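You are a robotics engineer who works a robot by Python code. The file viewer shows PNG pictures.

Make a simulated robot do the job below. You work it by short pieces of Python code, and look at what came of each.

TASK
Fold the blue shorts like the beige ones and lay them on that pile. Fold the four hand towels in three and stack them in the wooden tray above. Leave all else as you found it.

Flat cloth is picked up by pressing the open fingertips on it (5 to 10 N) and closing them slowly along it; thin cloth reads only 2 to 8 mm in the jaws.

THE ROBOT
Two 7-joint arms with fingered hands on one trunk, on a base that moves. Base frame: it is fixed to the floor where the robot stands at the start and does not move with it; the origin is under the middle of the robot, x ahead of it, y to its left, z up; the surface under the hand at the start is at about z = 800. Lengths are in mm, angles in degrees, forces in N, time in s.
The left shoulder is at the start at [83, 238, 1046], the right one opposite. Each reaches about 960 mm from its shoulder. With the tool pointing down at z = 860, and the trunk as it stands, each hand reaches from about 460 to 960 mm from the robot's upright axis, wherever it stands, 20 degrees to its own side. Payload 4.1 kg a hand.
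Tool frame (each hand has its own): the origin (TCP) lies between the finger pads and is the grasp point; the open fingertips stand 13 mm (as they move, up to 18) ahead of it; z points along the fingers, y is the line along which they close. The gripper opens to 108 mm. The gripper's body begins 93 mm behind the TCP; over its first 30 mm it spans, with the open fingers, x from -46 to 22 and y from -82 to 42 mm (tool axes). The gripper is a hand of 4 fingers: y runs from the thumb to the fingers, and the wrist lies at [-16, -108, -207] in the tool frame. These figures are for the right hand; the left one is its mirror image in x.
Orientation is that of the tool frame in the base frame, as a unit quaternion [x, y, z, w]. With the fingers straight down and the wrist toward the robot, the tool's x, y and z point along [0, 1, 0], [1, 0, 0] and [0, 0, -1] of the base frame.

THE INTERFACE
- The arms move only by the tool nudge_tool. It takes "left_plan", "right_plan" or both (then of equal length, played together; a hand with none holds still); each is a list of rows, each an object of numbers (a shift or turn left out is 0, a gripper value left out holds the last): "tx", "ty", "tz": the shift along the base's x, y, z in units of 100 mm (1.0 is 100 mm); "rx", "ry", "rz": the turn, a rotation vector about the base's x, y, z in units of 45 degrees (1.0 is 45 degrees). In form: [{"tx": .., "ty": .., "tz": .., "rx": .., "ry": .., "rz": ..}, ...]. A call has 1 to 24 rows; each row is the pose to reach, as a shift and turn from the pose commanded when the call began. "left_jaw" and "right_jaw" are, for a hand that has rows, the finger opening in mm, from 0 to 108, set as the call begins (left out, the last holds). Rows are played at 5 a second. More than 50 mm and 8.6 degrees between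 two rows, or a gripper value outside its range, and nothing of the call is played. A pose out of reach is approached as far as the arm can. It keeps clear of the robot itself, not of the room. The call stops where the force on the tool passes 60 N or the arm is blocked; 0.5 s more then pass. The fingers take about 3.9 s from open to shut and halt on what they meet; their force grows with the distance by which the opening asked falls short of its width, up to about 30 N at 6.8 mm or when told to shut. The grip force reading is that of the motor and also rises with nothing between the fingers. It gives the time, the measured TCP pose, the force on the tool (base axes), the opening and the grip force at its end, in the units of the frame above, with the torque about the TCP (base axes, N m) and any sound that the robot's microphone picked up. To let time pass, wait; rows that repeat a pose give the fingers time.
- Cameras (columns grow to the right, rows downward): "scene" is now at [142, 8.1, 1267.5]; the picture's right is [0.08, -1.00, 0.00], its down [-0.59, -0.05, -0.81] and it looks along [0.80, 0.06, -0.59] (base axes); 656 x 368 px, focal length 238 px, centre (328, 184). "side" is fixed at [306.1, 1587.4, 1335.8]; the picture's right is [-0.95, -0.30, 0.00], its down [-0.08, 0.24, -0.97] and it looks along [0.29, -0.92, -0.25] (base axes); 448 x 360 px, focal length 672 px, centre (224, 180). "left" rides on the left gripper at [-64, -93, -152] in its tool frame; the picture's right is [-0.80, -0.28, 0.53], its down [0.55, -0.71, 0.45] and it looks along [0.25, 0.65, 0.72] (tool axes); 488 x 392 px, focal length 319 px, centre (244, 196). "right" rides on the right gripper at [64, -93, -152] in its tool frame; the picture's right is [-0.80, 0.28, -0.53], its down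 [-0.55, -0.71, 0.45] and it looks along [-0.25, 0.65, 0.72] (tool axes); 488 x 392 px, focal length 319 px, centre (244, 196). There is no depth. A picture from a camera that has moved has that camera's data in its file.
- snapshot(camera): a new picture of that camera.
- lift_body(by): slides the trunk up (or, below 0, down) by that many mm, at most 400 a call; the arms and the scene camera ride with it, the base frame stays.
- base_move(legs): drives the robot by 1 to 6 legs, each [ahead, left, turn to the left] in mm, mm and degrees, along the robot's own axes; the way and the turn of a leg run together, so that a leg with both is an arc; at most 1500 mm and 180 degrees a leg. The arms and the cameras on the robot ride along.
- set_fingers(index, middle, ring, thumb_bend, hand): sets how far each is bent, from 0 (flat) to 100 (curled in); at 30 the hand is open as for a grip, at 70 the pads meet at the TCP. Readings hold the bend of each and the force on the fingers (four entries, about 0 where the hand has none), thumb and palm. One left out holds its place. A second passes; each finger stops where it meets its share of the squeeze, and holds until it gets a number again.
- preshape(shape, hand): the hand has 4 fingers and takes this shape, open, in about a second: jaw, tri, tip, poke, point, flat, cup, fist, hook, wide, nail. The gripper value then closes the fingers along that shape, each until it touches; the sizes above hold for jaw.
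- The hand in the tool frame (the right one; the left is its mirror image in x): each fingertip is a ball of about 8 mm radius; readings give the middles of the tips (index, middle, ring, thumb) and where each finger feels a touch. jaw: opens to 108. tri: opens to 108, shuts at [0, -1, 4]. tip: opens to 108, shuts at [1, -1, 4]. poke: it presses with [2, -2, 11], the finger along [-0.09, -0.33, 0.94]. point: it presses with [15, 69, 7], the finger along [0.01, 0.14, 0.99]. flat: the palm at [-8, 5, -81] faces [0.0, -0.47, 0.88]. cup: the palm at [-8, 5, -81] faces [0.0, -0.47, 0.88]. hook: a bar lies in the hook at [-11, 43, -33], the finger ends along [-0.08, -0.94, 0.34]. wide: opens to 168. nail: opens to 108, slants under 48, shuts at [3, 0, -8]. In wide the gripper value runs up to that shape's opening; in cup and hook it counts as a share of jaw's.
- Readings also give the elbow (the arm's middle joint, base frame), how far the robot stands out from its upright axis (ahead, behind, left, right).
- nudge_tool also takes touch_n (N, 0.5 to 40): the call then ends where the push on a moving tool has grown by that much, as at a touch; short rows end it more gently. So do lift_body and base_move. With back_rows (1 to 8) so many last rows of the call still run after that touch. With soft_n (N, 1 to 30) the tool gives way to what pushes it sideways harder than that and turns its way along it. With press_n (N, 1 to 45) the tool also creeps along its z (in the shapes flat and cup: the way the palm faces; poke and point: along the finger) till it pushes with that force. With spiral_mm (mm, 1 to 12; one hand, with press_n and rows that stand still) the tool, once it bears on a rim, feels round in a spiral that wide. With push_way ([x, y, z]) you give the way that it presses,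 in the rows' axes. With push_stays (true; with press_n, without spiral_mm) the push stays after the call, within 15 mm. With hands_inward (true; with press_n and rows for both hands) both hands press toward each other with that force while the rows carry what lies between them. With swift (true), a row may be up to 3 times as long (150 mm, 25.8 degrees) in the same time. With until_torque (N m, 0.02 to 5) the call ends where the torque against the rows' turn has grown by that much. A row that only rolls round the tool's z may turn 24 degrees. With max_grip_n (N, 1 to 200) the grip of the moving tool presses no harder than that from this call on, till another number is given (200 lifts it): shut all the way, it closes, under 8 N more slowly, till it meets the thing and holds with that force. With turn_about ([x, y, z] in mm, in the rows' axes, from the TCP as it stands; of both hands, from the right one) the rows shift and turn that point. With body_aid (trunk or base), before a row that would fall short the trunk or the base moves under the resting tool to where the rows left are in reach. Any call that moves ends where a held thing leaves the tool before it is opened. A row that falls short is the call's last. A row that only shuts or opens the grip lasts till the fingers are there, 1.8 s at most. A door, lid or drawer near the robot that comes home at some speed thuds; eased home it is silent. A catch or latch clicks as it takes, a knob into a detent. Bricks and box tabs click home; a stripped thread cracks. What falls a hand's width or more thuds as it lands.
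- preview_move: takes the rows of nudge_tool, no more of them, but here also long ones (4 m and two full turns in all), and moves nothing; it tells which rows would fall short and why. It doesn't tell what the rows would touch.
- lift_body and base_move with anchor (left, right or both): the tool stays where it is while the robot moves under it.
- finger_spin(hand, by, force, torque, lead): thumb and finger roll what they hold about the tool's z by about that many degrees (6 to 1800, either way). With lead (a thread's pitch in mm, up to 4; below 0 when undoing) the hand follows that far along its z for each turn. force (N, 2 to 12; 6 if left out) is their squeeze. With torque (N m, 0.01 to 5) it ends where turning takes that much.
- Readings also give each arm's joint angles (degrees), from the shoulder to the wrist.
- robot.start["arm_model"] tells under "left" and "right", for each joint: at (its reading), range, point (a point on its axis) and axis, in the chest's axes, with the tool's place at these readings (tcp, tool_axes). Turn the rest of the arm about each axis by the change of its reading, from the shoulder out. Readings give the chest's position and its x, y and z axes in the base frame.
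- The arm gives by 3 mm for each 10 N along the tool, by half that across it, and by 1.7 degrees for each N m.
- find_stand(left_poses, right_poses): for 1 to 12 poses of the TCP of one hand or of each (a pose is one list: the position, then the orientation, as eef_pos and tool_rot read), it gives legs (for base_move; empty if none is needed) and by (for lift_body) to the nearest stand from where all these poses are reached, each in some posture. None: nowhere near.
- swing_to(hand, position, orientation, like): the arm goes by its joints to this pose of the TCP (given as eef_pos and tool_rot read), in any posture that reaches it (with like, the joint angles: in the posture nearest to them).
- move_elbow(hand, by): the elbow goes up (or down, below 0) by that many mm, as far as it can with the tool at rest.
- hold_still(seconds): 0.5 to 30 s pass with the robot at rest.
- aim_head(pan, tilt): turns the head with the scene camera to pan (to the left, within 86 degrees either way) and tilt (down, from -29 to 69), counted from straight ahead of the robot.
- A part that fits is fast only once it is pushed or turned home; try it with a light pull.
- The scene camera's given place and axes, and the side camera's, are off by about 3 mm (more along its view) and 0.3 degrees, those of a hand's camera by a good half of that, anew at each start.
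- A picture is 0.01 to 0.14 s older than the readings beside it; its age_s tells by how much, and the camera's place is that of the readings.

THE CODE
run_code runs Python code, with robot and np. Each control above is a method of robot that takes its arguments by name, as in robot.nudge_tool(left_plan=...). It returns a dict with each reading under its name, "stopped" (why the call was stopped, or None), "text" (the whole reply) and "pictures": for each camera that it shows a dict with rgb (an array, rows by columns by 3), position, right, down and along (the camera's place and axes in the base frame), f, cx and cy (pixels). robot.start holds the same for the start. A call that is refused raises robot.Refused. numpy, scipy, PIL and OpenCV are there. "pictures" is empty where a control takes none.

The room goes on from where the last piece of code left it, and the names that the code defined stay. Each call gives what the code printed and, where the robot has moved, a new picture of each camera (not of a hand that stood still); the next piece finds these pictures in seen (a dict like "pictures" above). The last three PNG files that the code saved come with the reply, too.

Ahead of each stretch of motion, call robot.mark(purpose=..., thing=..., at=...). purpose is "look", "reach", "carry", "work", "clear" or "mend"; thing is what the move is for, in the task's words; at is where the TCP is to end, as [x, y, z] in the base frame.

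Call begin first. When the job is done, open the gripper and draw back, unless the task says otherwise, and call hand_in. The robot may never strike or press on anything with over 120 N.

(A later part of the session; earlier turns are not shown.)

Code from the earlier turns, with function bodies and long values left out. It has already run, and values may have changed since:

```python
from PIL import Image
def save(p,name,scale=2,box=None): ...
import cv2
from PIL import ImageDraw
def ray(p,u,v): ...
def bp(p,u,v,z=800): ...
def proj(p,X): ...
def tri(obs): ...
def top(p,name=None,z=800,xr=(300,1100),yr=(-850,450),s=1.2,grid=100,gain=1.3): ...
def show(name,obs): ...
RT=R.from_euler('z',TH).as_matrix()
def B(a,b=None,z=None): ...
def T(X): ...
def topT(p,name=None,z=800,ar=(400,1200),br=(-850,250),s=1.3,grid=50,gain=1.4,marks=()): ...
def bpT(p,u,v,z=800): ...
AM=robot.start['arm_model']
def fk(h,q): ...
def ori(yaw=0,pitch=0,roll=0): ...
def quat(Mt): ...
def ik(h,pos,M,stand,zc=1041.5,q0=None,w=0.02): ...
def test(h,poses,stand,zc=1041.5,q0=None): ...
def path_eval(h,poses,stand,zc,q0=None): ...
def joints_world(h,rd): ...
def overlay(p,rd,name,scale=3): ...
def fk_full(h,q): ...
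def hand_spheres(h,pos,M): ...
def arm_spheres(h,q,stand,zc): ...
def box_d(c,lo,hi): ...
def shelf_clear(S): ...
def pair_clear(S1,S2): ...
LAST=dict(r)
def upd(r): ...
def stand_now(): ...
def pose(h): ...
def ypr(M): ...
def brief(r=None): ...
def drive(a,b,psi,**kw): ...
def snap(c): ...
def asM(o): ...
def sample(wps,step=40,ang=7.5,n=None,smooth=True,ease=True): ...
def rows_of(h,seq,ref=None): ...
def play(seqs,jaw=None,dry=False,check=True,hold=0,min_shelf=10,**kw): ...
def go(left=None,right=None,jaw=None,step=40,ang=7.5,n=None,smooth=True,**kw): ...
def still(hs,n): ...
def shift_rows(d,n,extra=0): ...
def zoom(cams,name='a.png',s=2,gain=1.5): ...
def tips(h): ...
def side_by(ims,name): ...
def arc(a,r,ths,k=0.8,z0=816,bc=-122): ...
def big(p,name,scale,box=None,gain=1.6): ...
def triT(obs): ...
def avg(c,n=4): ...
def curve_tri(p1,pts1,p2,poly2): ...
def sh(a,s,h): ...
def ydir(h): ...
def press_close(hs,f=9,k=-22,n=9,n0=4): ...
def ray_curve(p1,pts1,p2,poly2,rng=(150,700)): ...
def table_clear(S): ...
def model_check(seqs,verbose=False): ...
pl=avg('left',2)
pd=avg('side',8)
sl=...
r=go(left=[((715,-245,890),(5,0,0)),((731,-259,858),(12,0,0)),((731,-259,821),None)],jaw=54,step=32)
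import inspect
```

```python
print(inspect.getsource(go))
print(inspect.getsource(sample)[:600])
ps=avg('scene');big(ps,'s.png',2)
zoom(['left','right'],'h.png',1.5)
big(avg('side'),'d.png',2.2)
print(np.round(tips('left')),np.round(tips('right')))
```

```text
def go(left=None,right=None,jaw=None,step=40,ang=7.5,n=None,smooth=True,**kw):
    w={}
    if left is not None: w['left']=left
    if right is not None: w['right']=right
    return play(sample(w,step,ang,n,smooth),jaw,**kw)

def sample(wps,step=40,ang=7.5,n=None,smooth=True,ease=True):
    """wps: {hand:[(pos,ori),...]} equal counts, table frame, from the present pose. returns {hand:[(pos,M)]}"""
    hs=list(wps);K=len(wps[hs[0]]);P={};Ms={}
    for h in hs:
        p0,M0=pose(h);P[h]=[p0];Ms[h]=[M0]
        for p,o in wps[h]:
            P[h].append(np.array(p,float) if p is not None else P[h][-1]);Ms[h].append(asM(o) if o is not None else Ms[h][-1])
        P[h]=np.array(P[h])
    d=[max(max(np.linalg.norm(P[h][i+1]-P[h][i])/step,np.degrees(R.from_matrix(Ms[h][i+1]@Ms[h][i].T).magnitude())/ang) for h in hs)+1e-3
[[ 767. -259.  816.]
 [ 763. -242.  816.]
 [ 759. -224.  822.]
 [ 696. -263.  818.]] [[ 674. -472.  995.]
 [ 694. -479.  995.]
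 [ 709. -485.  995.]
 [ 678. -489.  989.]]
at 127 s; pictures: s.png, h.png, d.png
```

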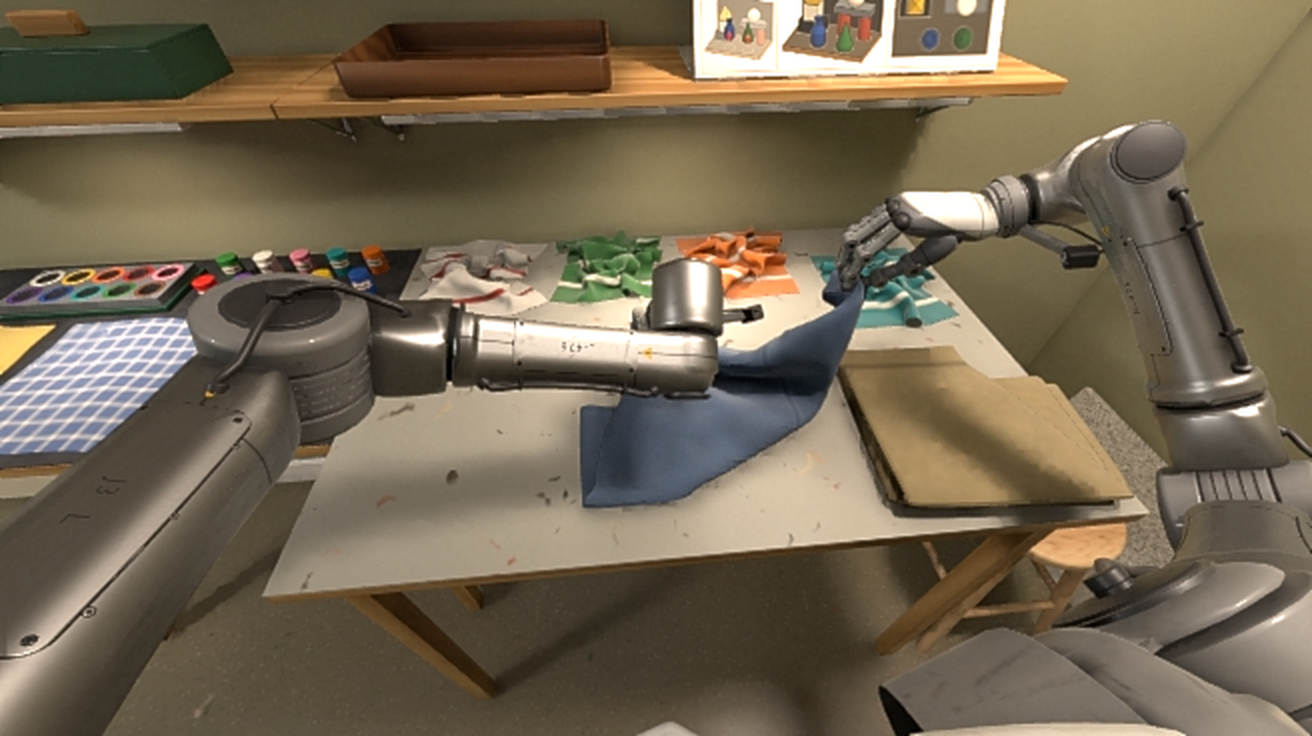

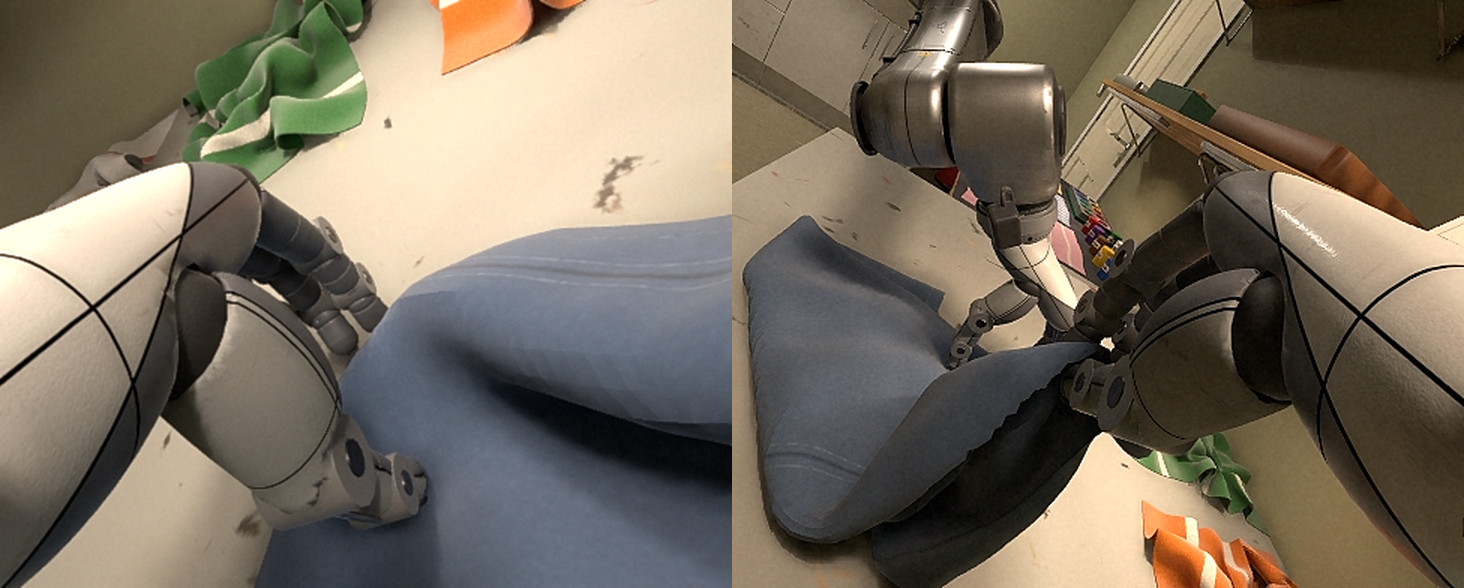

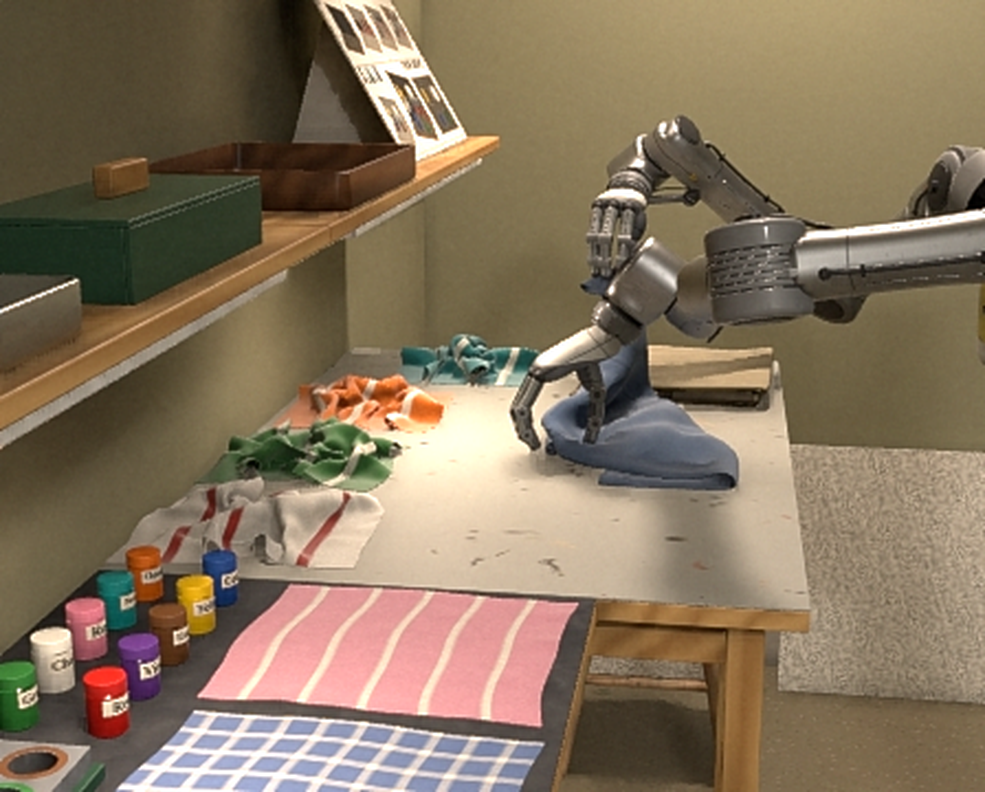

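```python
robot.mark(purpose='reach',thing='blue shorts, second waist corner',at=B(730.7,-259.2,818).tolist())
r=upd(robot.nudge_tool(left_plan=shift_rows([0,0,-3],9,1),left_jaw=0))
brief(r);print(r['left_fingertips'])
```

```text
stopped: None | t 131.9 {}
left [ 731.  -259.2  820.6] ypr [12.   0.1  0.2] F [ 0.  -1.7  7.3] gap 0.0 grip 29.8 ff [0.1, 0.0, 0.0, 0.1, 0.0, 0.0] q [ 87.   6. -90.  86.  46. -80. 104.]
right [ 680.6 -490.7  989.8] ypr [80.2 30.   0.3] F [ 0.9 -1.1  0.1] gap 6.9 grip 30.0 ff [0.0, 0.0, 0.0, 0.0, 0.0, 0.0] q [  7.  60.  29. 108. 120. -85. -41.]
stand [  88.6 -195.5   14.7] 1121.6
[[-9.1, 2.8, 5.1], [12.9, 3.6, 4.0], [26.7, -0.2, 1.2], [0.5, -14.4, 3.5]]
at 132 s; pictures: scene, left, side
```

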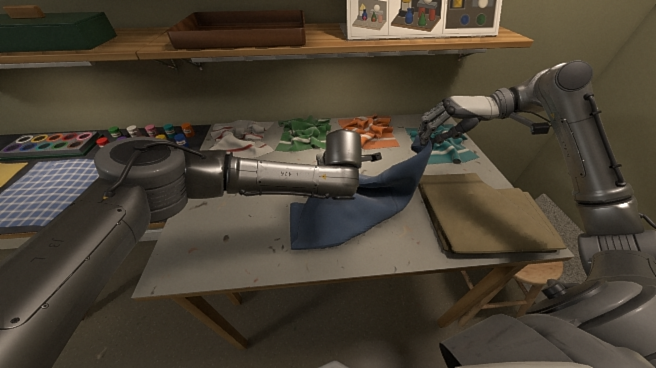

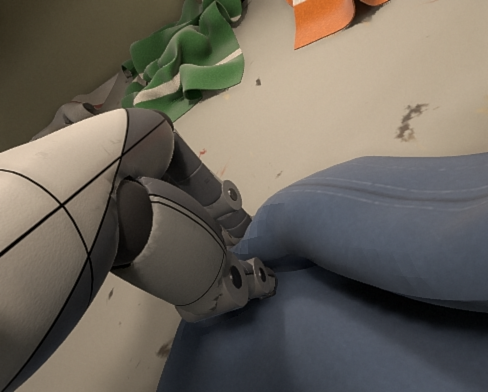

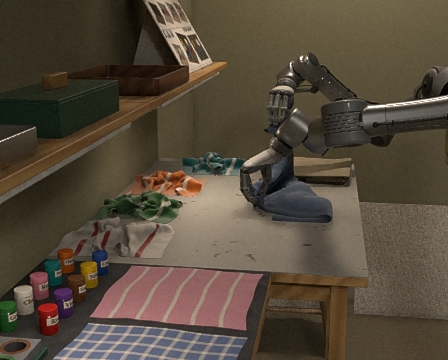

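```python
L=[((722,-245,930),(10,10,0)),((705,-170,1130),(0,28,0)),((700,-110,1300),(-8,40,0))]
Rr=[((685,-480,1030),(62,32,0)),((695,-460,1160),(30,36,0)),((700,-445,1300),(8,40,0))]
go(left=L,right=Rr,dry=True)
st,zc=stand_now()
test('left',L,st,zc,np.array(LAST['left_joint angles']));test('right',Rr,st,zc,np.array(LAST['right_joint angles']))
```

```text
13 rows {'shelf': 154, 'pair': 112, 'table': 119, 'err': 0} reach ok
left (722, -245, 930) (10, 10, 0) err 0 [ 93.  12. -86.  98.  44. -87. 107.] elbow [ 498.   77. 1150.] wrist [ 579. -254. 1115.]
left (705, -170, 1130) (0, 28, 0) err 0 [102.  32. -78. 118.  38. -87.  99.] elbow [ 459.  184. 1251.] wrist [ 512. -154. 1262.]
left (700, -110, 1300) (-8, 40, 0) err 0 [107.  48. -68. 119.  41. -74.  86.] elbow [ 397.  255. 1308.] wrist [ 488.  -64. 1389.]
right (685, -480, 1030) (62, 32, 0) err 0 [  2.  59.  34. 121. 106. -72. -22.] elbow [ 337. -727.  941.] wrist [ 605. -665. 1148.]
right (695, -460, 1160) (30, 36, 0) err 0 [ 15.  62.  32. 139.  68. -77.  26.] elbow [ 398. -715.  974.] wrist [ 522. -579. 1264.]
right (700, -445, 1300) (8, 40, 0) err 0 [ 44.  79.  10. 137.  54. -93.  54.] elbow [ 459. -712. 1128.] wrist [ 488. -491. 1389.]
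at 132 s; pictures: scene, side
```

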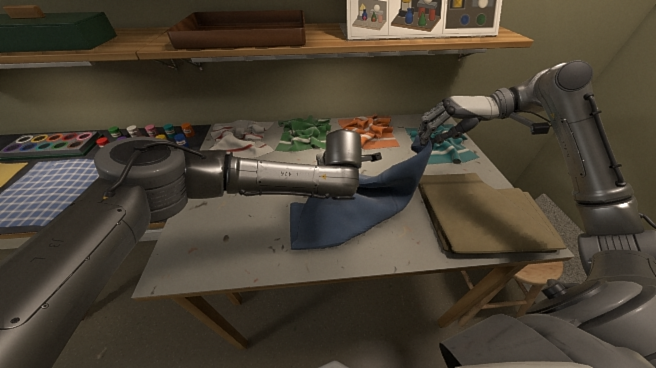

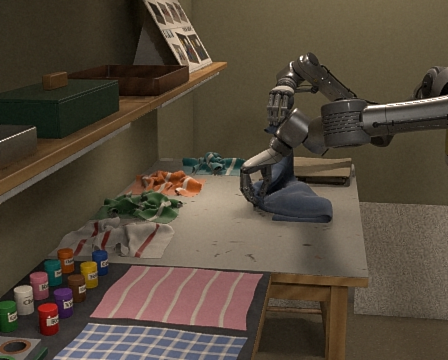

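```python
L=[((722,-235,930),(10,10,0)),((705,-140,1130),(0,28,0)),((700,-70,1290),(-8,40,0))]
Rr=[((685,-470,1030),(62,32,0)),((695,-430,1160),(30,36,0)),((700,-405,1290),(8,40,0))]
robot.mark(purpose='carry',thing='blue shorts, lift by both waist corners to hang open',at=B(700,-70,1290).tolist())
r=go(left=L,right=Rr,n=18)
brief(r);print(r['left_fingertips'],r['right_fingertips'])
big(avg('scene',2),'s.png',2);big(avg('side',2),'d.png',2.2);zoom(['left','right'],'h.png',1.5)
```

```text
18 rows {'shelf': 152, 'pair': 110, 'table': 117, 'err': 0} reach ok
stopped: None | t 136.0 {}
left [ 701.   -71.  1288.1] ypr [-8.3 39.8  0.1] F [ 1.5 -5.3 -1.7] gap 0.0 grip 29.7 ff [0.1, 0.0, 0.0, 0.1, 0.0, 0.1] q [106.  54. -69. 123.  41. -71.  86.]
right [ 700.7 -404.6 1291.2] ypr [ 7.9 40.  -0. ] F [ 0.2  5.6 -0.5] gap 6.7 grip 30.1 ff [0.0, 0.0, 0.0, 0.0, 0.0, 0.0] q [ 50.  98. -10. 140.  55. -77.  72.]
stand [  88.5 -195.5   14.7] 1122.3
[[-10.1, 3.5, 5.2], [13.3, 3.6, 5.1], [26.7, -0.2, 1.2], [0.3, -12.5, 4.1]] [[10.0, 17.5, 3.7], [-10.0, 15.2, 2.5], [-27.3, 11.2, 0.8], [3.4, 0.8, 1.0]]
at 140 s; pictures: scene, right, left, side, s.png, d.png, h.png
```

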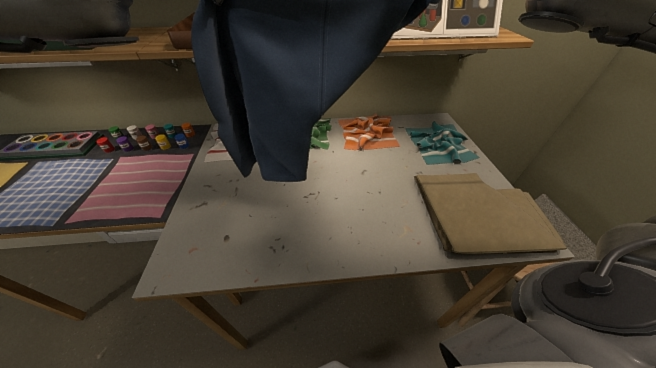

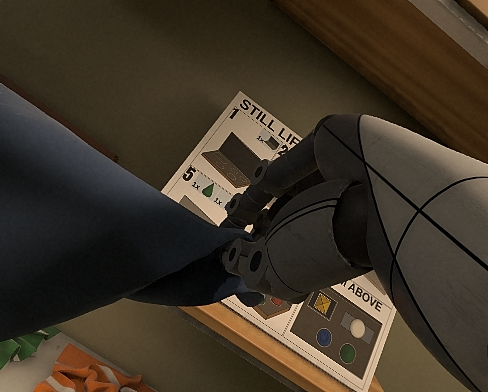

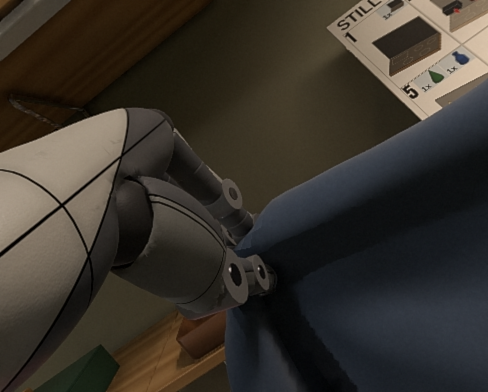

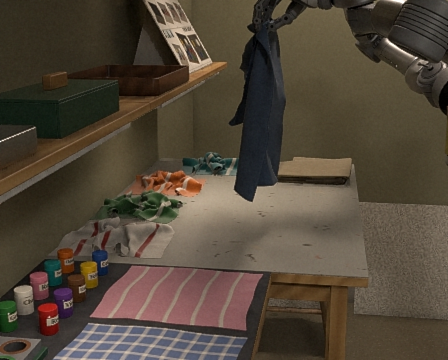

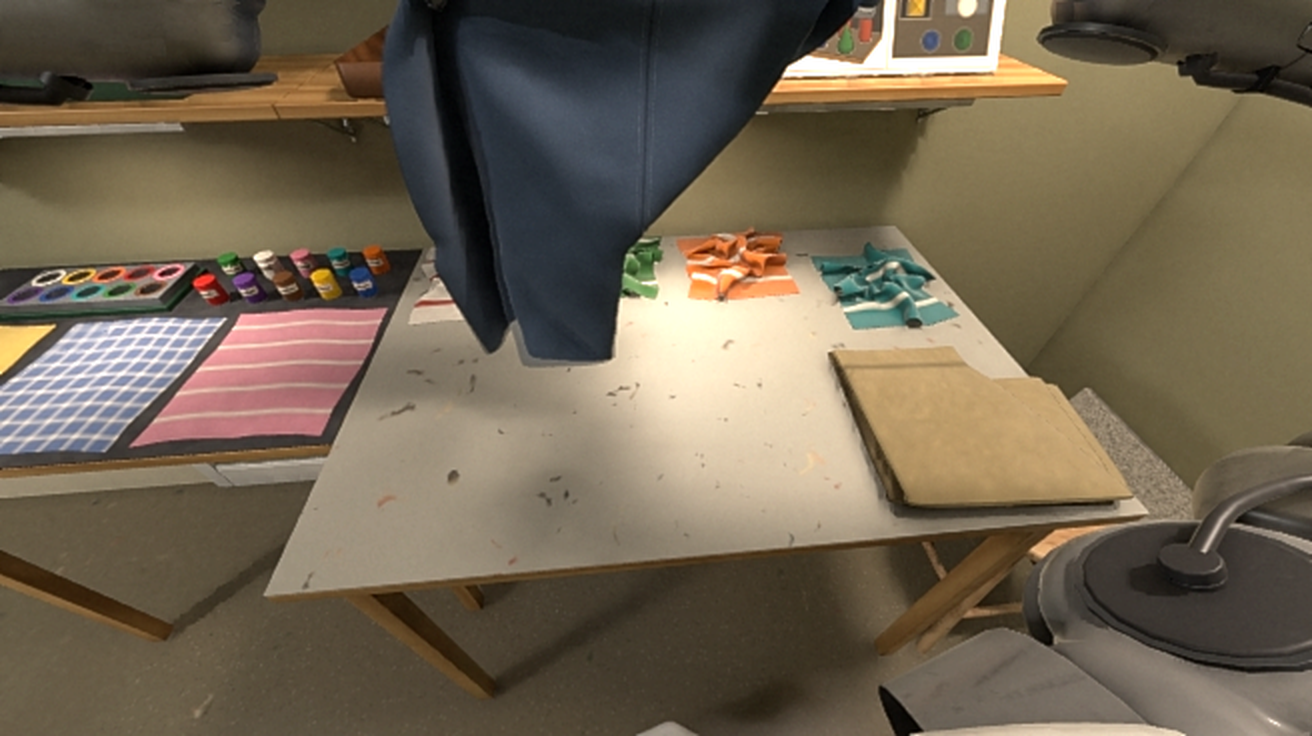

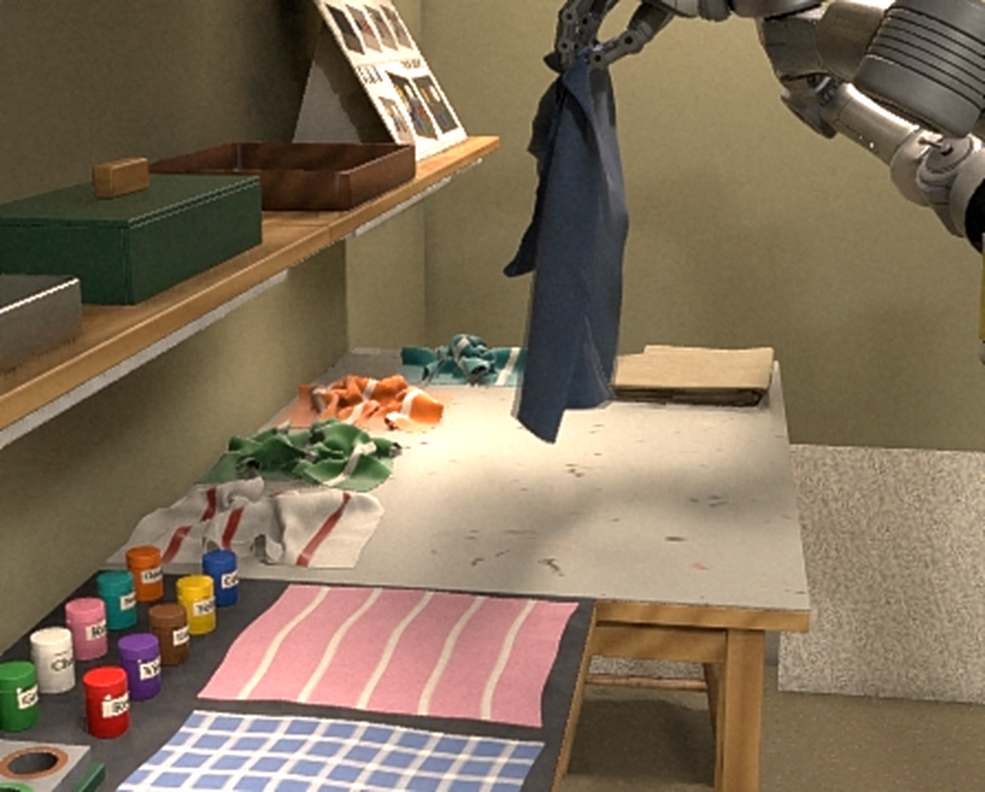

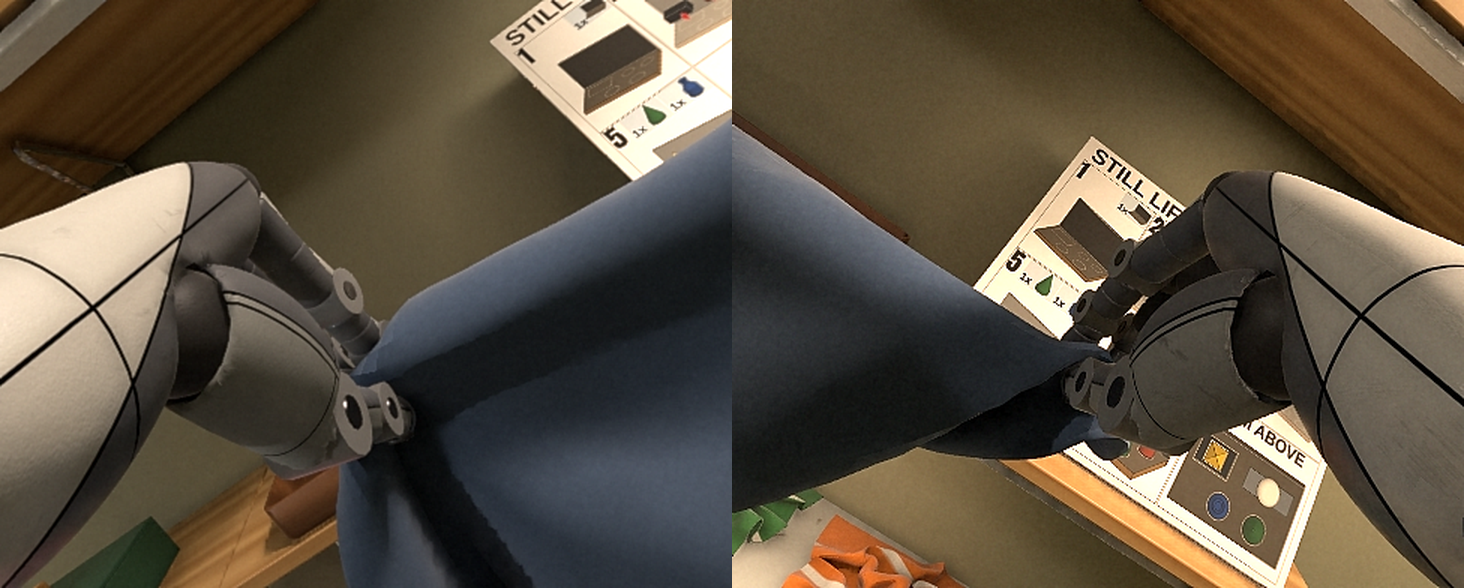

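```python
robot.mark(purpose='look',thing='blue shorts, hanging',at=B(701,-71,1288).tolist())
r=upd(robot.aim_head(pan=-18,tilt=20))
ps=avg('scene',8);big(ps,'s.png',4,(160,30,520,300),gain=2.6)
pd=avg('side',8);big(pd,'d.png',4,(190,0,340,220),gain=2.6)
```

```text
at 142 s; pictures: scene, side, s.png, d.png
```

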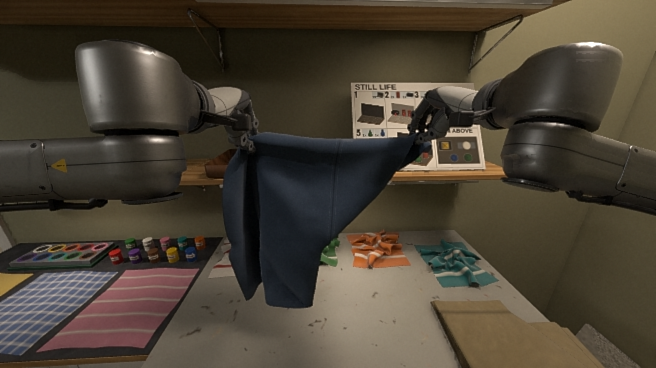

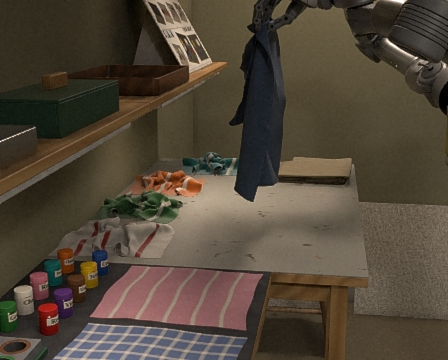

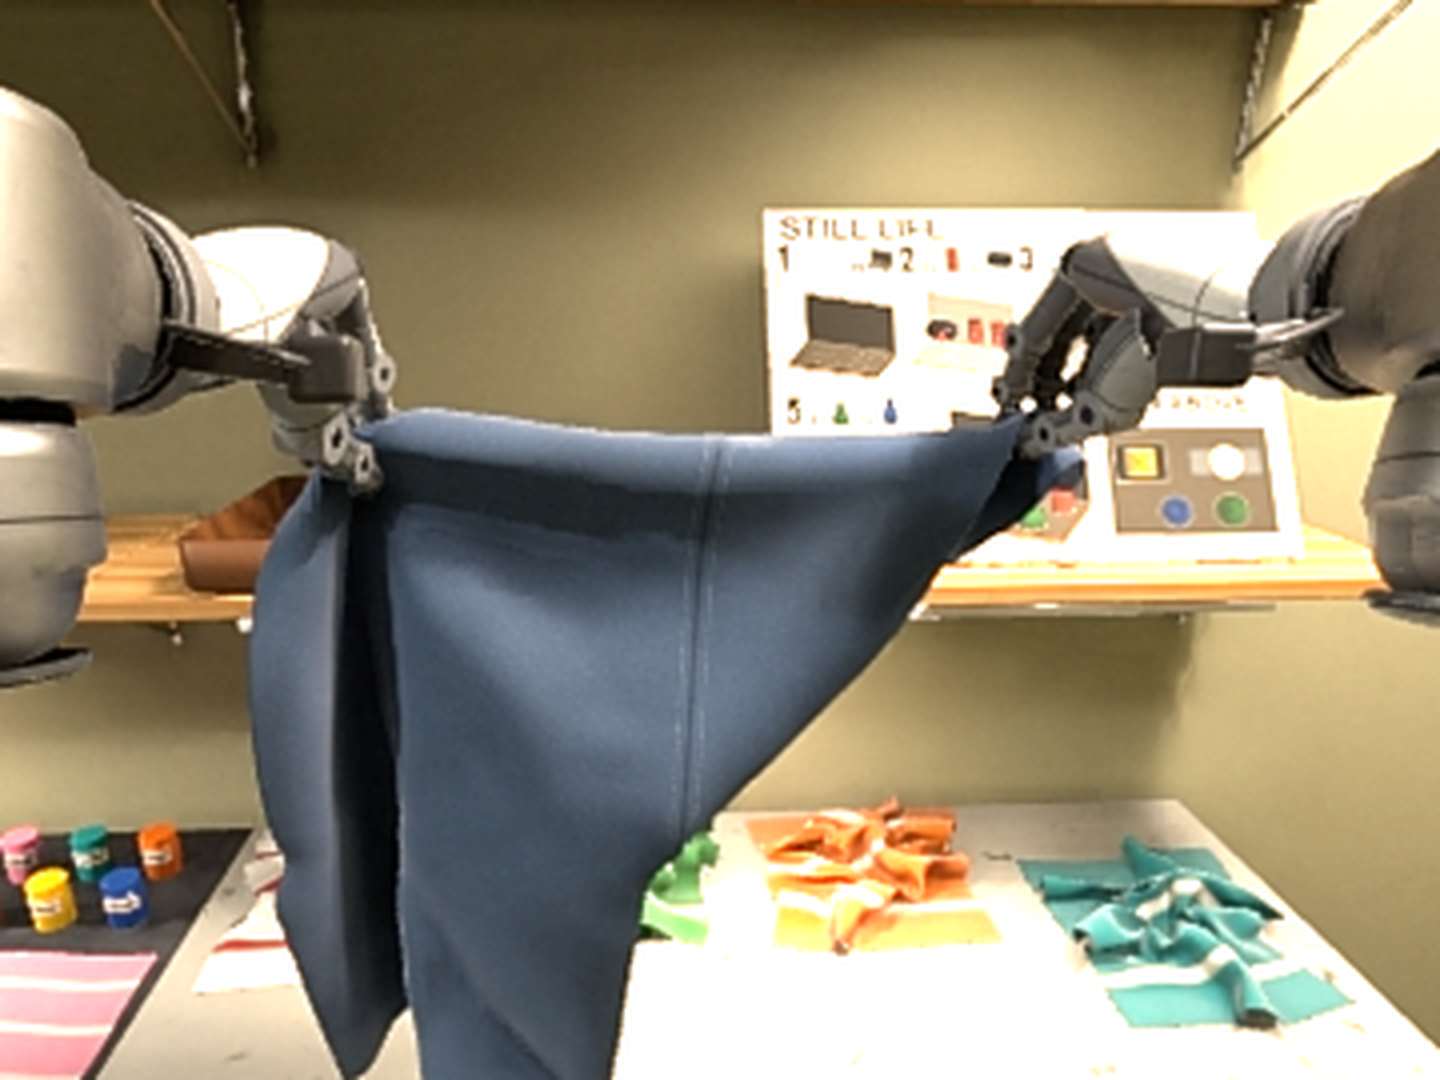

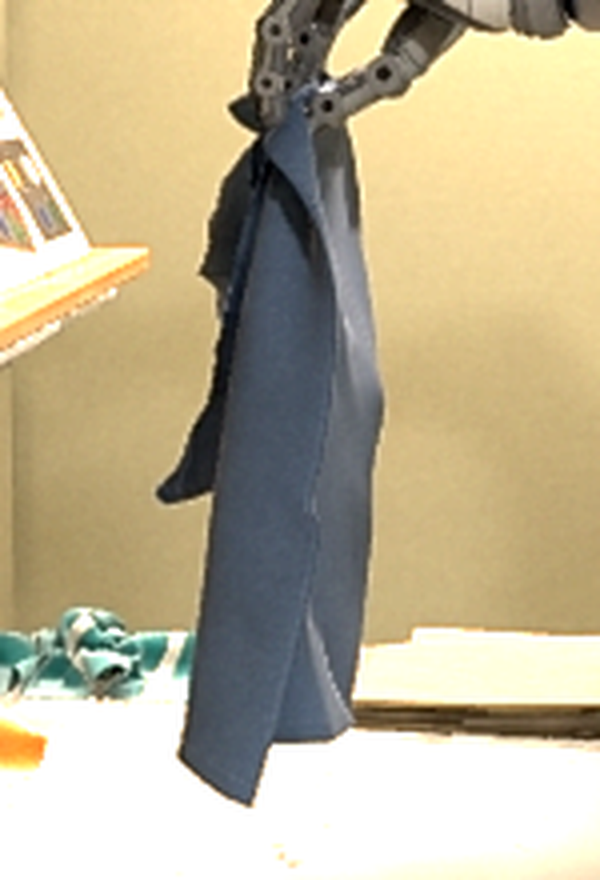

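```python
import os,glob
print(sorted(glob.glob('*.png'),key=os.path.getmtime))
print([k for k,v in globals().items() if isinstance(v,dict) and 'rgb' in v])
p0=robot.start['pictures']
print(p0.keys())
topT(p0['scene'],'t0.png',ar=(420,1150),br=(-850,250),s=1.3,gain=2.0,grid=100)
# frontal rectification of the hang
def frontT(p,name,a=680,br=(-480,60),zr=(800,1350),s=2,gain=2.6,grid=50):
    W=int((br[1]-br[0])*s);H=int((zr[1]-zr[0])*s)
    bs=br[1]-(np.arange(W)+.5)/s;zs=zr[1]-(np.arange(H)+.5)/s
    Z,Bb=np.meshgrid(zs,bs,indexing='ij')
    P=np.stack([np.full_like(Z,a),Bb,Z],-1)@RT.T
    uv=proj(p,P).astype(np.float32)
    im=cv2.remap(p['rgb'],uv[...,0]-.5,uv[...,1]-.5,cv2.INTER_CUBIC)
    I=Image.fromarray(np.clip(im*float(gain),0,255).astype(np.uint8));d=ImageDraw.Draw(I,'RGBA')
    for z in range(int(np.ceil(zr[0]/grid))*grid,int(zr[1])+1,grid):
        r=(zr[1]-z)*s;d.line([(0,r),(W,r)],fill=(255,255,0,70 if z%100==0 else 30));d.text((2,r+1),str(z),fill=(255,0,0,255))
    for y in range(int(np.ceil(br[0]/grid))*grid,int(br[1])+1,grid):
        c=(br[1]-y)*s;d.line([(c,0),(c,H)],fill=(255,255,0,70 if y%100==0 else 30));d.text((c+2,2),str(y),fill=(255,255,0,255))
    if name: I.save(name)
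    return I
frontT(ps,'f.png');
```

```text
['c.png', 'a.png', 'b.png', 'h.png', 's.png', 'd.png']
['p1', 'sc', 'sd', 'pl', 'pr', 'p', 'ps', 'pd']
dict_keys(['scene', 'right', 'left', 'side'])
at 142 s; pictures: t0.png, f.png
```

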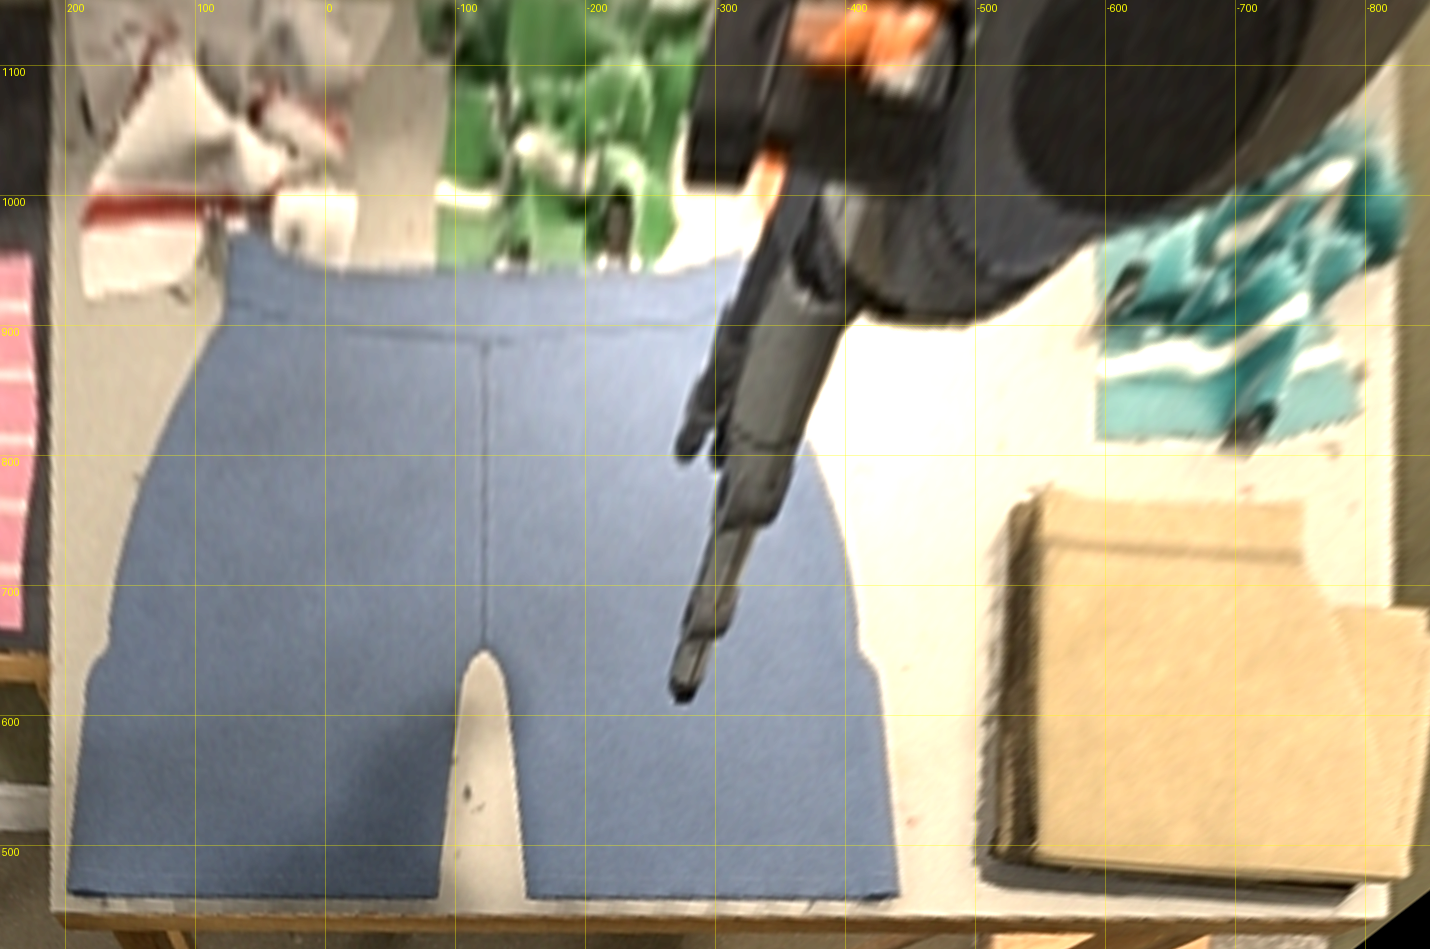

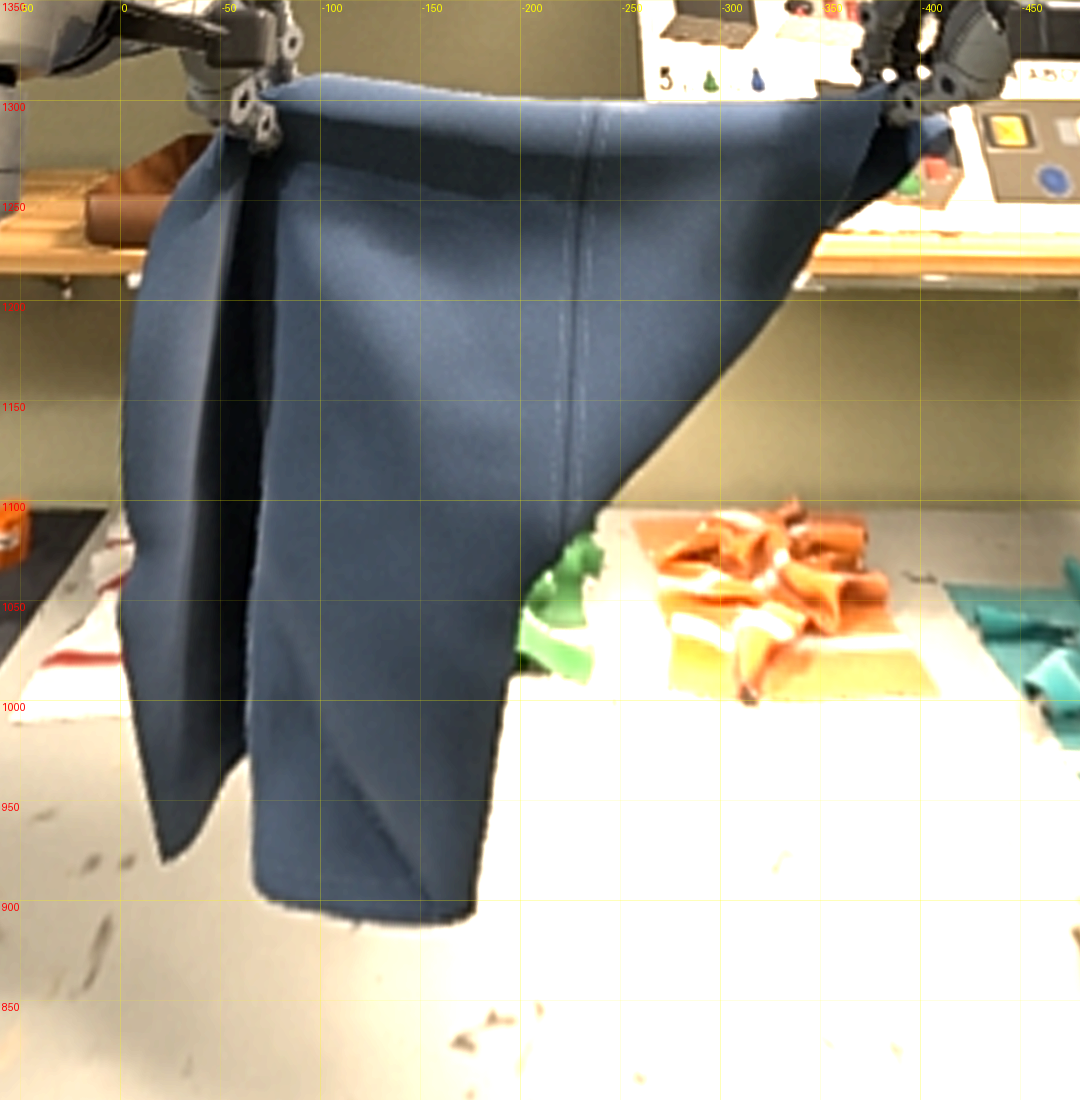

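```python
print(AM['left']['range'],AM['right']['range'])
def path_eval(paths,stand,zc,q0s,verbose=False):
    """paths {h:[(pos,ypr)]}; returns worst err, joint margin, body dist, shelf, pair, table"""
    q={h:np.array(q0s[h],float) for h in paths};N=len(next(iter(paths.values())))
    em=0;jm=999;bd=999;sc_=pc=tc=999
    for i in range(N):
        S={}
        for h in paths:
            pos,o=paths[h][i]
            q[h],e,P=ik(h,pos,asM(o),stand,zc,q[h]);em=max(em,e)
            rg=np.array(AM[h]['range']);m=np.min(np.minimum(q[h]-rg[:,0],rg[:,1]-q[h]));jm=min(jm,m)
            S[h]=arm_spheres(h,q[h],stand,zc)[0];sc_=min(sc_,shelf_clear(S[h]));tc=min(tc,table_clear(S[h]))
            d=min(np.hypot(c[0]-stand[0],c[1]-stand[1])-r for c,r in S[h][:-6]+S[h][-1:]);bd=min(bd,d)
            if verbose: print(h,np.round(pos),o if len(o)==3 and np.ndim(o)==1 else '',round(e),np.round(q[h]),'elbow',np.round(P[3]),'bd',round(d))
        if len(S)==2: pc=min(pc,pair_clear(S['left'],S['right']))
    return dict(err=round(em),jm=round(jm),body=round(bd),shelf=round(sc_),pair=round(pc),table=round(tc))
q0s={h:LAST[h+'_joint angles'] for h in('left','right')}
def laypath(yl=-80,yr=-55,pl=25,pr=20):
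    L=[((800,-470+470*u,1270-440*u),(yl,pl,0)) for u in np.linspace(0,1,4)]
    Rr=[((485,-470+585*u,1385-555*u),(yr,pr,0)) for u in np.linspace(0,1,4)]
    return {'left':L,'right':Rr}
for st in [(0,150,-45),(0,250,-45),(0,350,-50),(-80,200,-40),(60,300,-55),(100,400,-60),(60,450,-60),(150,450,-70),(-60,100,-30)]:
    for zc in (1122,1200):
        print(st,zc,path_eval(laypath(),st,zc,q0s))
```

```text
[[-66.0, 170.0], [-23.0, 147.0], [-147.0, 147.0], [2.0, 144.0], [-164.0, 164.0], [-115.0, 115.0], [-172.0, 172.0]] [[-66.0, 170.0], [-23.0, 147.0], [-147.0, 147.0], [2.0, 144.0], [-164.0, 164.0], [-115.0, 115.0], [-172.0, 172.0]]
(0, 150, -45) 1122 {'err': 74, 'jm': 3, 'body': 258, 'shelf': 52, 'pair': 37, 'table': 92}
(0, 150, -45) 1200 {'err': 89, 'jm': 3, 'body': 249, 'shelf': -43, 'pair': 8, 'table': 60}
(0, 250, -45) 1122 {'err': 133, 'jm': 3, 'body': 265, 'shelf': -17, 'pair': 9, 'table': 71}
(0, 250, -45) 1200 {'err': 117, 'jm': 3, 'body': 268, 'shelf': 52, 'pair': 100, 'table': 92}
(0, 350, -50) 1122 {'err': 182, 'jm': 15, 'body': 286, 'shelf': 52, 'pair': 123, 'table': 92}
(0, 350, -50) 1200 {'err': 168, 'jm': 14, 'body': 286, 'shelf': 52, 'pair': 133, 'table': 92}
(-80, 200, -40) 1122 {'err': 165, 'jm': 3, 'body': 328, 'shelf': 44, 'pair': -17, 'table': 86}
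(-80, 200, -40) 1200 {'err': 151, 'jm': 3, 'body': 316, 'shelf': 50, 'pair': 5, 'table': 88}
(60, 300, -55) 1122 {'err': 101, 'jm': 5, 'body': 213, 'shelf': 52, 'pair': 92, 'table': 92}
(60, 300, -55) 1200 {'err': 85, 'jm': 3, 'body': 215, 'shelf': 52, 'pair': 131, 'table': 92}
(100, 400, -60) 1122 {'err': 136, 'jm': 7, 'body': 221, 'shelf': 52, 'pair': 147, 'table': 92}
(100, 400, -60) 1200 {'err': 120, 'jm': 8, 'body': 220, 'shelf': 52, 'pair': 175, 'table': 92}
(60, 450, -60) 1122 {'err': 190, 'jm': 19, 'body': 283, 'shelf': 52, 'pair': 148, 'table': 92}
(60, 450, -60) 1200 {'err': 176, 'jm': 19, 'body': 282, 'shelf': 52, 'pair': 146, 'table': 92}
(150, 450, -70) 1122 {'err': 120, 'jm': 12, 'body': 217, 'shelf': 52, 'pair': 178, 'table': 71}
(150, 450, -70) 1200 {'err': 104, 'jm': 15, 'body': 215, 'shelf': 52, 'pair': 181, 'table': 75}
(-60, 100, -30) 1122 {'err': 135, 'jm': 3, 'body': 320, 'shelf': 52, 'pair': 37, 'table': 70}
(-60, 100, -30) 1200 {'err': 116, 'jm': 3, 'body': 311, 'shelf': 31, 'pair': -25, 'table': 87}
at 142 s; pictures: none, as the robot has not moved
```

```python
def laypath(yl0=-60,yl1=-75,yr0=-65,yr1=-50,pl0=40,pl1=25,pr0=40,pr1=15,b0=-450,aB=790):
    us=np.linspace(0,1,4)
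    L=[((aB,b0+460*u,1270-440*u),(yl0+(yl1-yl0)*u,pl0+(pl1-pl0)*u,0)) for u in us]
    Rr=[((aB-315,b0+575*u,1385-555*u),(yr0+(yr1-yr0)*u,pr0+(pr1-pr0)*u,0)) for u in us]
    return {'left':L,'right':Rr}
import itertools
for st in [(60,100,-40),(60,160,-45),(90,200,-50),(90,120,-50),(30,60,-35),(100,260,-55),(100,200,-60)]:
    for zc in (1160,):
        print(st,zc,path_eval(laypath(),st,zc,q0s))
path_eval(laypath(),(60,160,-45),1160,q0s,True)
```

```text
(60, 100, -40) 1160 {'err': 32, 'jm': 3, 'body': 195, 'shelf': 66, 'pair': 53, 'table': 75}
(60, 160, -45) 1160 {'err': 7, 'jm': 3, 'body': 195, 'shelf': 66, 'pair': 62, 'table': 71}
(90, 200, -50) 1160 {'err': 0, 'jm': 3, 'body': 162, 'shelf': 66, 'pair': 75, 'table': 65}
(90, 120, -50) 1160 {'err': 53, 'jm': 3, 'body': 160, 'shelf': 66, 'pair': 64, 'table': 65}
(30, 60, -35) 1160 {'err': 42, 'jm': 3, 'body': 218, 'shelf': 66, 'pair': 52, 'table': 80}
(100, 260, -55) 1160 {'err': 0, 'jm': 3, 'body': 157, 'shelf': 66, 'pair': 103, 'table': 63}
(100, 200, -60) 1160 {'err': 25, 'jm': 3, 'body': 148, 'shelf': 66, 'pair': 81, 'table': 61}
left [ 790. -450. 1270.] (np.float64(-60.0), np.float64(40.0), 0) 0 [ 98.  38. -79.  58.  48. -31.  56.] elbow [ 602.   63. 1271.] bd 559
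right [ 475. -450. 1385.] (np.float64(-65.0), np.float64(40.0), 0) 0 [  97.   44.  -54.   99.   27. -105.   72.] elbow [ 117. -399. 1290.] bd 463
left [ 790. -297. 1123.] (np.float64(-65.0), np.float64(35.0), 0) 0 [ 77.  61. -73.  93.  32. -31.  66.] elbow [ 669.  234. 1196.] bd 582
right [ 475. -258. 1200.] (np.float64(-60.0), np.float64(31.666666666666668), 0) 0 [ 110.   40.  -82.  128.   51. -112.  119.] elbow [ 147. -359. 1347.] bd 314
left [ 790. -143.  977.] (np.float64(-70.0), np.float64(30.0), 0) 0 [ 52.  76. -66. 105.  21. -17.  67.] elbow [ 653.  375. 1140.] bd 587
right [ 475.  -67. 1015.] (np.float64(-55.0), np.float64(23.333333333333336), 0) 0 [ 112.   11.  -94.  129.   61. -112.  150.] elbow [ 284. -231. 1304.] bd 213
left [790.  10. 830.] (np.float64(-75.0), np.float64(25.0), 0) 0 [ 22.  80. -53. 101.  16.   2.  57.] elbow [ 604.  471. 1092.] bd 589
right [475. 125. 830.] (np.float64(-50.0), np.float64(15.0), 0) 7 [  94.  -20. -101.  105.   51. -112.  152.] elbow [ 335.  -94. 1121.] bd 195
at 142 s; pictures: none, as the robot has not moved
```

```python
for st in [(60,160,-45),(60,220,-50),(90,260,-55),(40,200,-45)]:
  for kw in [dict(yr0=-50,yr1=-30,pr0=35,pr1=5),dict(yr0=-45,yr1=-20,pr0=35,pr1=10)]:
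    print(st,kw,path_eval(laypath(**kw),st,1160,q0s))
path_eval(laypath(yr0=-50,yr1=-30,pr0=35,pr1=5),(60,220,-50),1160,q0s,True)
```

```text
(60, 160, -45) {'yr0': -50, 'yr1': -30, 'pr0': 35, 'pr1': 5} {'err': 0, 'jm': 3, 'body': 192, 'shelf': 66, 'pair': 86, 'table': 71}
(60, 160, -45) {'yr0': -45, 'yr1': -20, 'pr0': 35, 'pr1': 10} {'err': 0, 'jm': 3, 'body': 177, 'shelf': 66, 'pair': 108, 'table': 71}
(60, 220, -50) {'yr0': -50, 'yr1': -30, 'pr0': 35, 'pr1': 5} {'err': 0, 'jm': 8, 'body': 198, 'shelf': 66, 'pair': 114, 'table': 69}
(60, 220, -50) {'yr0': -45, 'yr1': -20, 'pr0': 35, 'pr1': 10} {'err': 0, 'jm': 12, 'body': 187, 'shelf': 66, 'pair': 136, 'table': 69}
(90, 260, -55) {'yr0': -50, 'yr1': -30, 'pr0': 35, 'pr1': 5} {'err': 0, 'jm': 13, 'body': 181, 'shelf': 66, 'pair': 137, 'table': 64}
(90, 260, -55) {'yr0': -45, 'yr1': -20, 'pr0': 35, 'pr1': 10} {'err': 0, 'jm': 11, 'body': 172, 'shelf': 66, 'pair': 153, 'table': 64}
(40, 200, -45) {'yr0': -50, 'yr1': -30, 'pr0': 35, 'pr1': 5} {'err': 0, 'jm': 3, 'body': 215, 'shelf': 66, 'pair': 109, 'table': 80}
(40, 200, -45) {'yr0': -45, 'yr1': -20, 'pr0': 35, 'pr1': 10} {'err': 0, 'jm': 11, 'body': 201, 'shelf': 66, 'pair': 129, 'table': 80}
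left [ 790. -450. 1270.] (np.float64(-60.0), np.float64(40.0), 0) 0 [ 99.  33. -80.  44.  55. -29.  49.] elbow [ 573.   52. 1269.] bd 565
right [ 475. -450. 1385.] (np.float64(-50.0), np.float64(35.0), 0) 0 [100.  48. -58.  91.  43. -78.  64.] elbow [  42. -344. 1311.] bd 508
left [ 790. -297. 1123.] (np.float64(-65.0), np.float64(35.0), 0) 0 [ 76.  60. -71.  88.  33. -32.  64.] elbow [ 673.  234. 1187.] bd 589
right [ 475. -258. 1200.] (np.float64(-43.333333333333336), np.float64(25.0), 0) 0 [ 91.  42. -63. 122.  41. -96.  86.] elbow [  76. -351. 1243.] bd 371
left [ 790. -143.  977.] (np.float64(-70.0), np.float64(30.0), 0) 0 [ 51.  75. -64. 103.  21. -20.  67.] elbow [ 670.  379. 1132.] bd 590
right [ 475.  -67. 1015.] (np.float64(-36.66666666666667), np.float64(15.0), 0) 0 [  84.   19.  -77.  130.   33. -107.  105.] elbow [ 186. -288. 1143.] bd 257
left [790.  10. 830.] (np.float64(-75.0), np.float64(25.0), 0) 0 [ 19.  79. -49. 101.  14.  -2.  60.] elbow [ 624.  486. 1080.] bd 586
right [475. 125. 830.] (np.float64(-30.0), np.float64(5.0), 0) 0 [  74.   -7.  -96.  113.   27. -103.  114.] elbow [ 258. -152. 1034.] bd 198
at 142 s; pictures: none, as the robot has not moved
```

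```python
print(path_eval(laypath(yr0=-50,yr1=-30,pr0=35,pr1=5),(60,220,-50),1122,q0s))
robot.mark(purpose='mend',thing='blue shorts, carry to lay them flat sideways and free the caught leg',at=B(790,-450,1270).tolist())
r=drive(60,220,-50);brief(r)
```

```text
{'err': 0, 'jm': 3, 'body': 198, 'shelf': 66, 'pair': 102, 'table': 72}
stopped: None | t 146.1 {}
left [ 431.4 -282.8 1287.9] ypr [-73.3  39.9   0.1] F [-2.4 -3.9 -1.1] gap 0.0 grip 29.7 ff [0.1, 0.0, 0.1, 0.1, 0.1, 0.0] q [105.  54. -69. 124.  41. -71.  86.]
right [ 128.4 -423.1 1290.6] ypr [-57.4  40.1   0.1] F [5.4 3.1 0.4] gap 6.7 grip 30.2 ff [0.0, 0.0, 0.0, 0.0, 0.0, 0.0] q [ 50.  98. -10. 140.  54. -77.  73.]
stand [ 60.2 222.1 -50.6] 1122.3
at 146 s; pictures: scene, right, left, side
```

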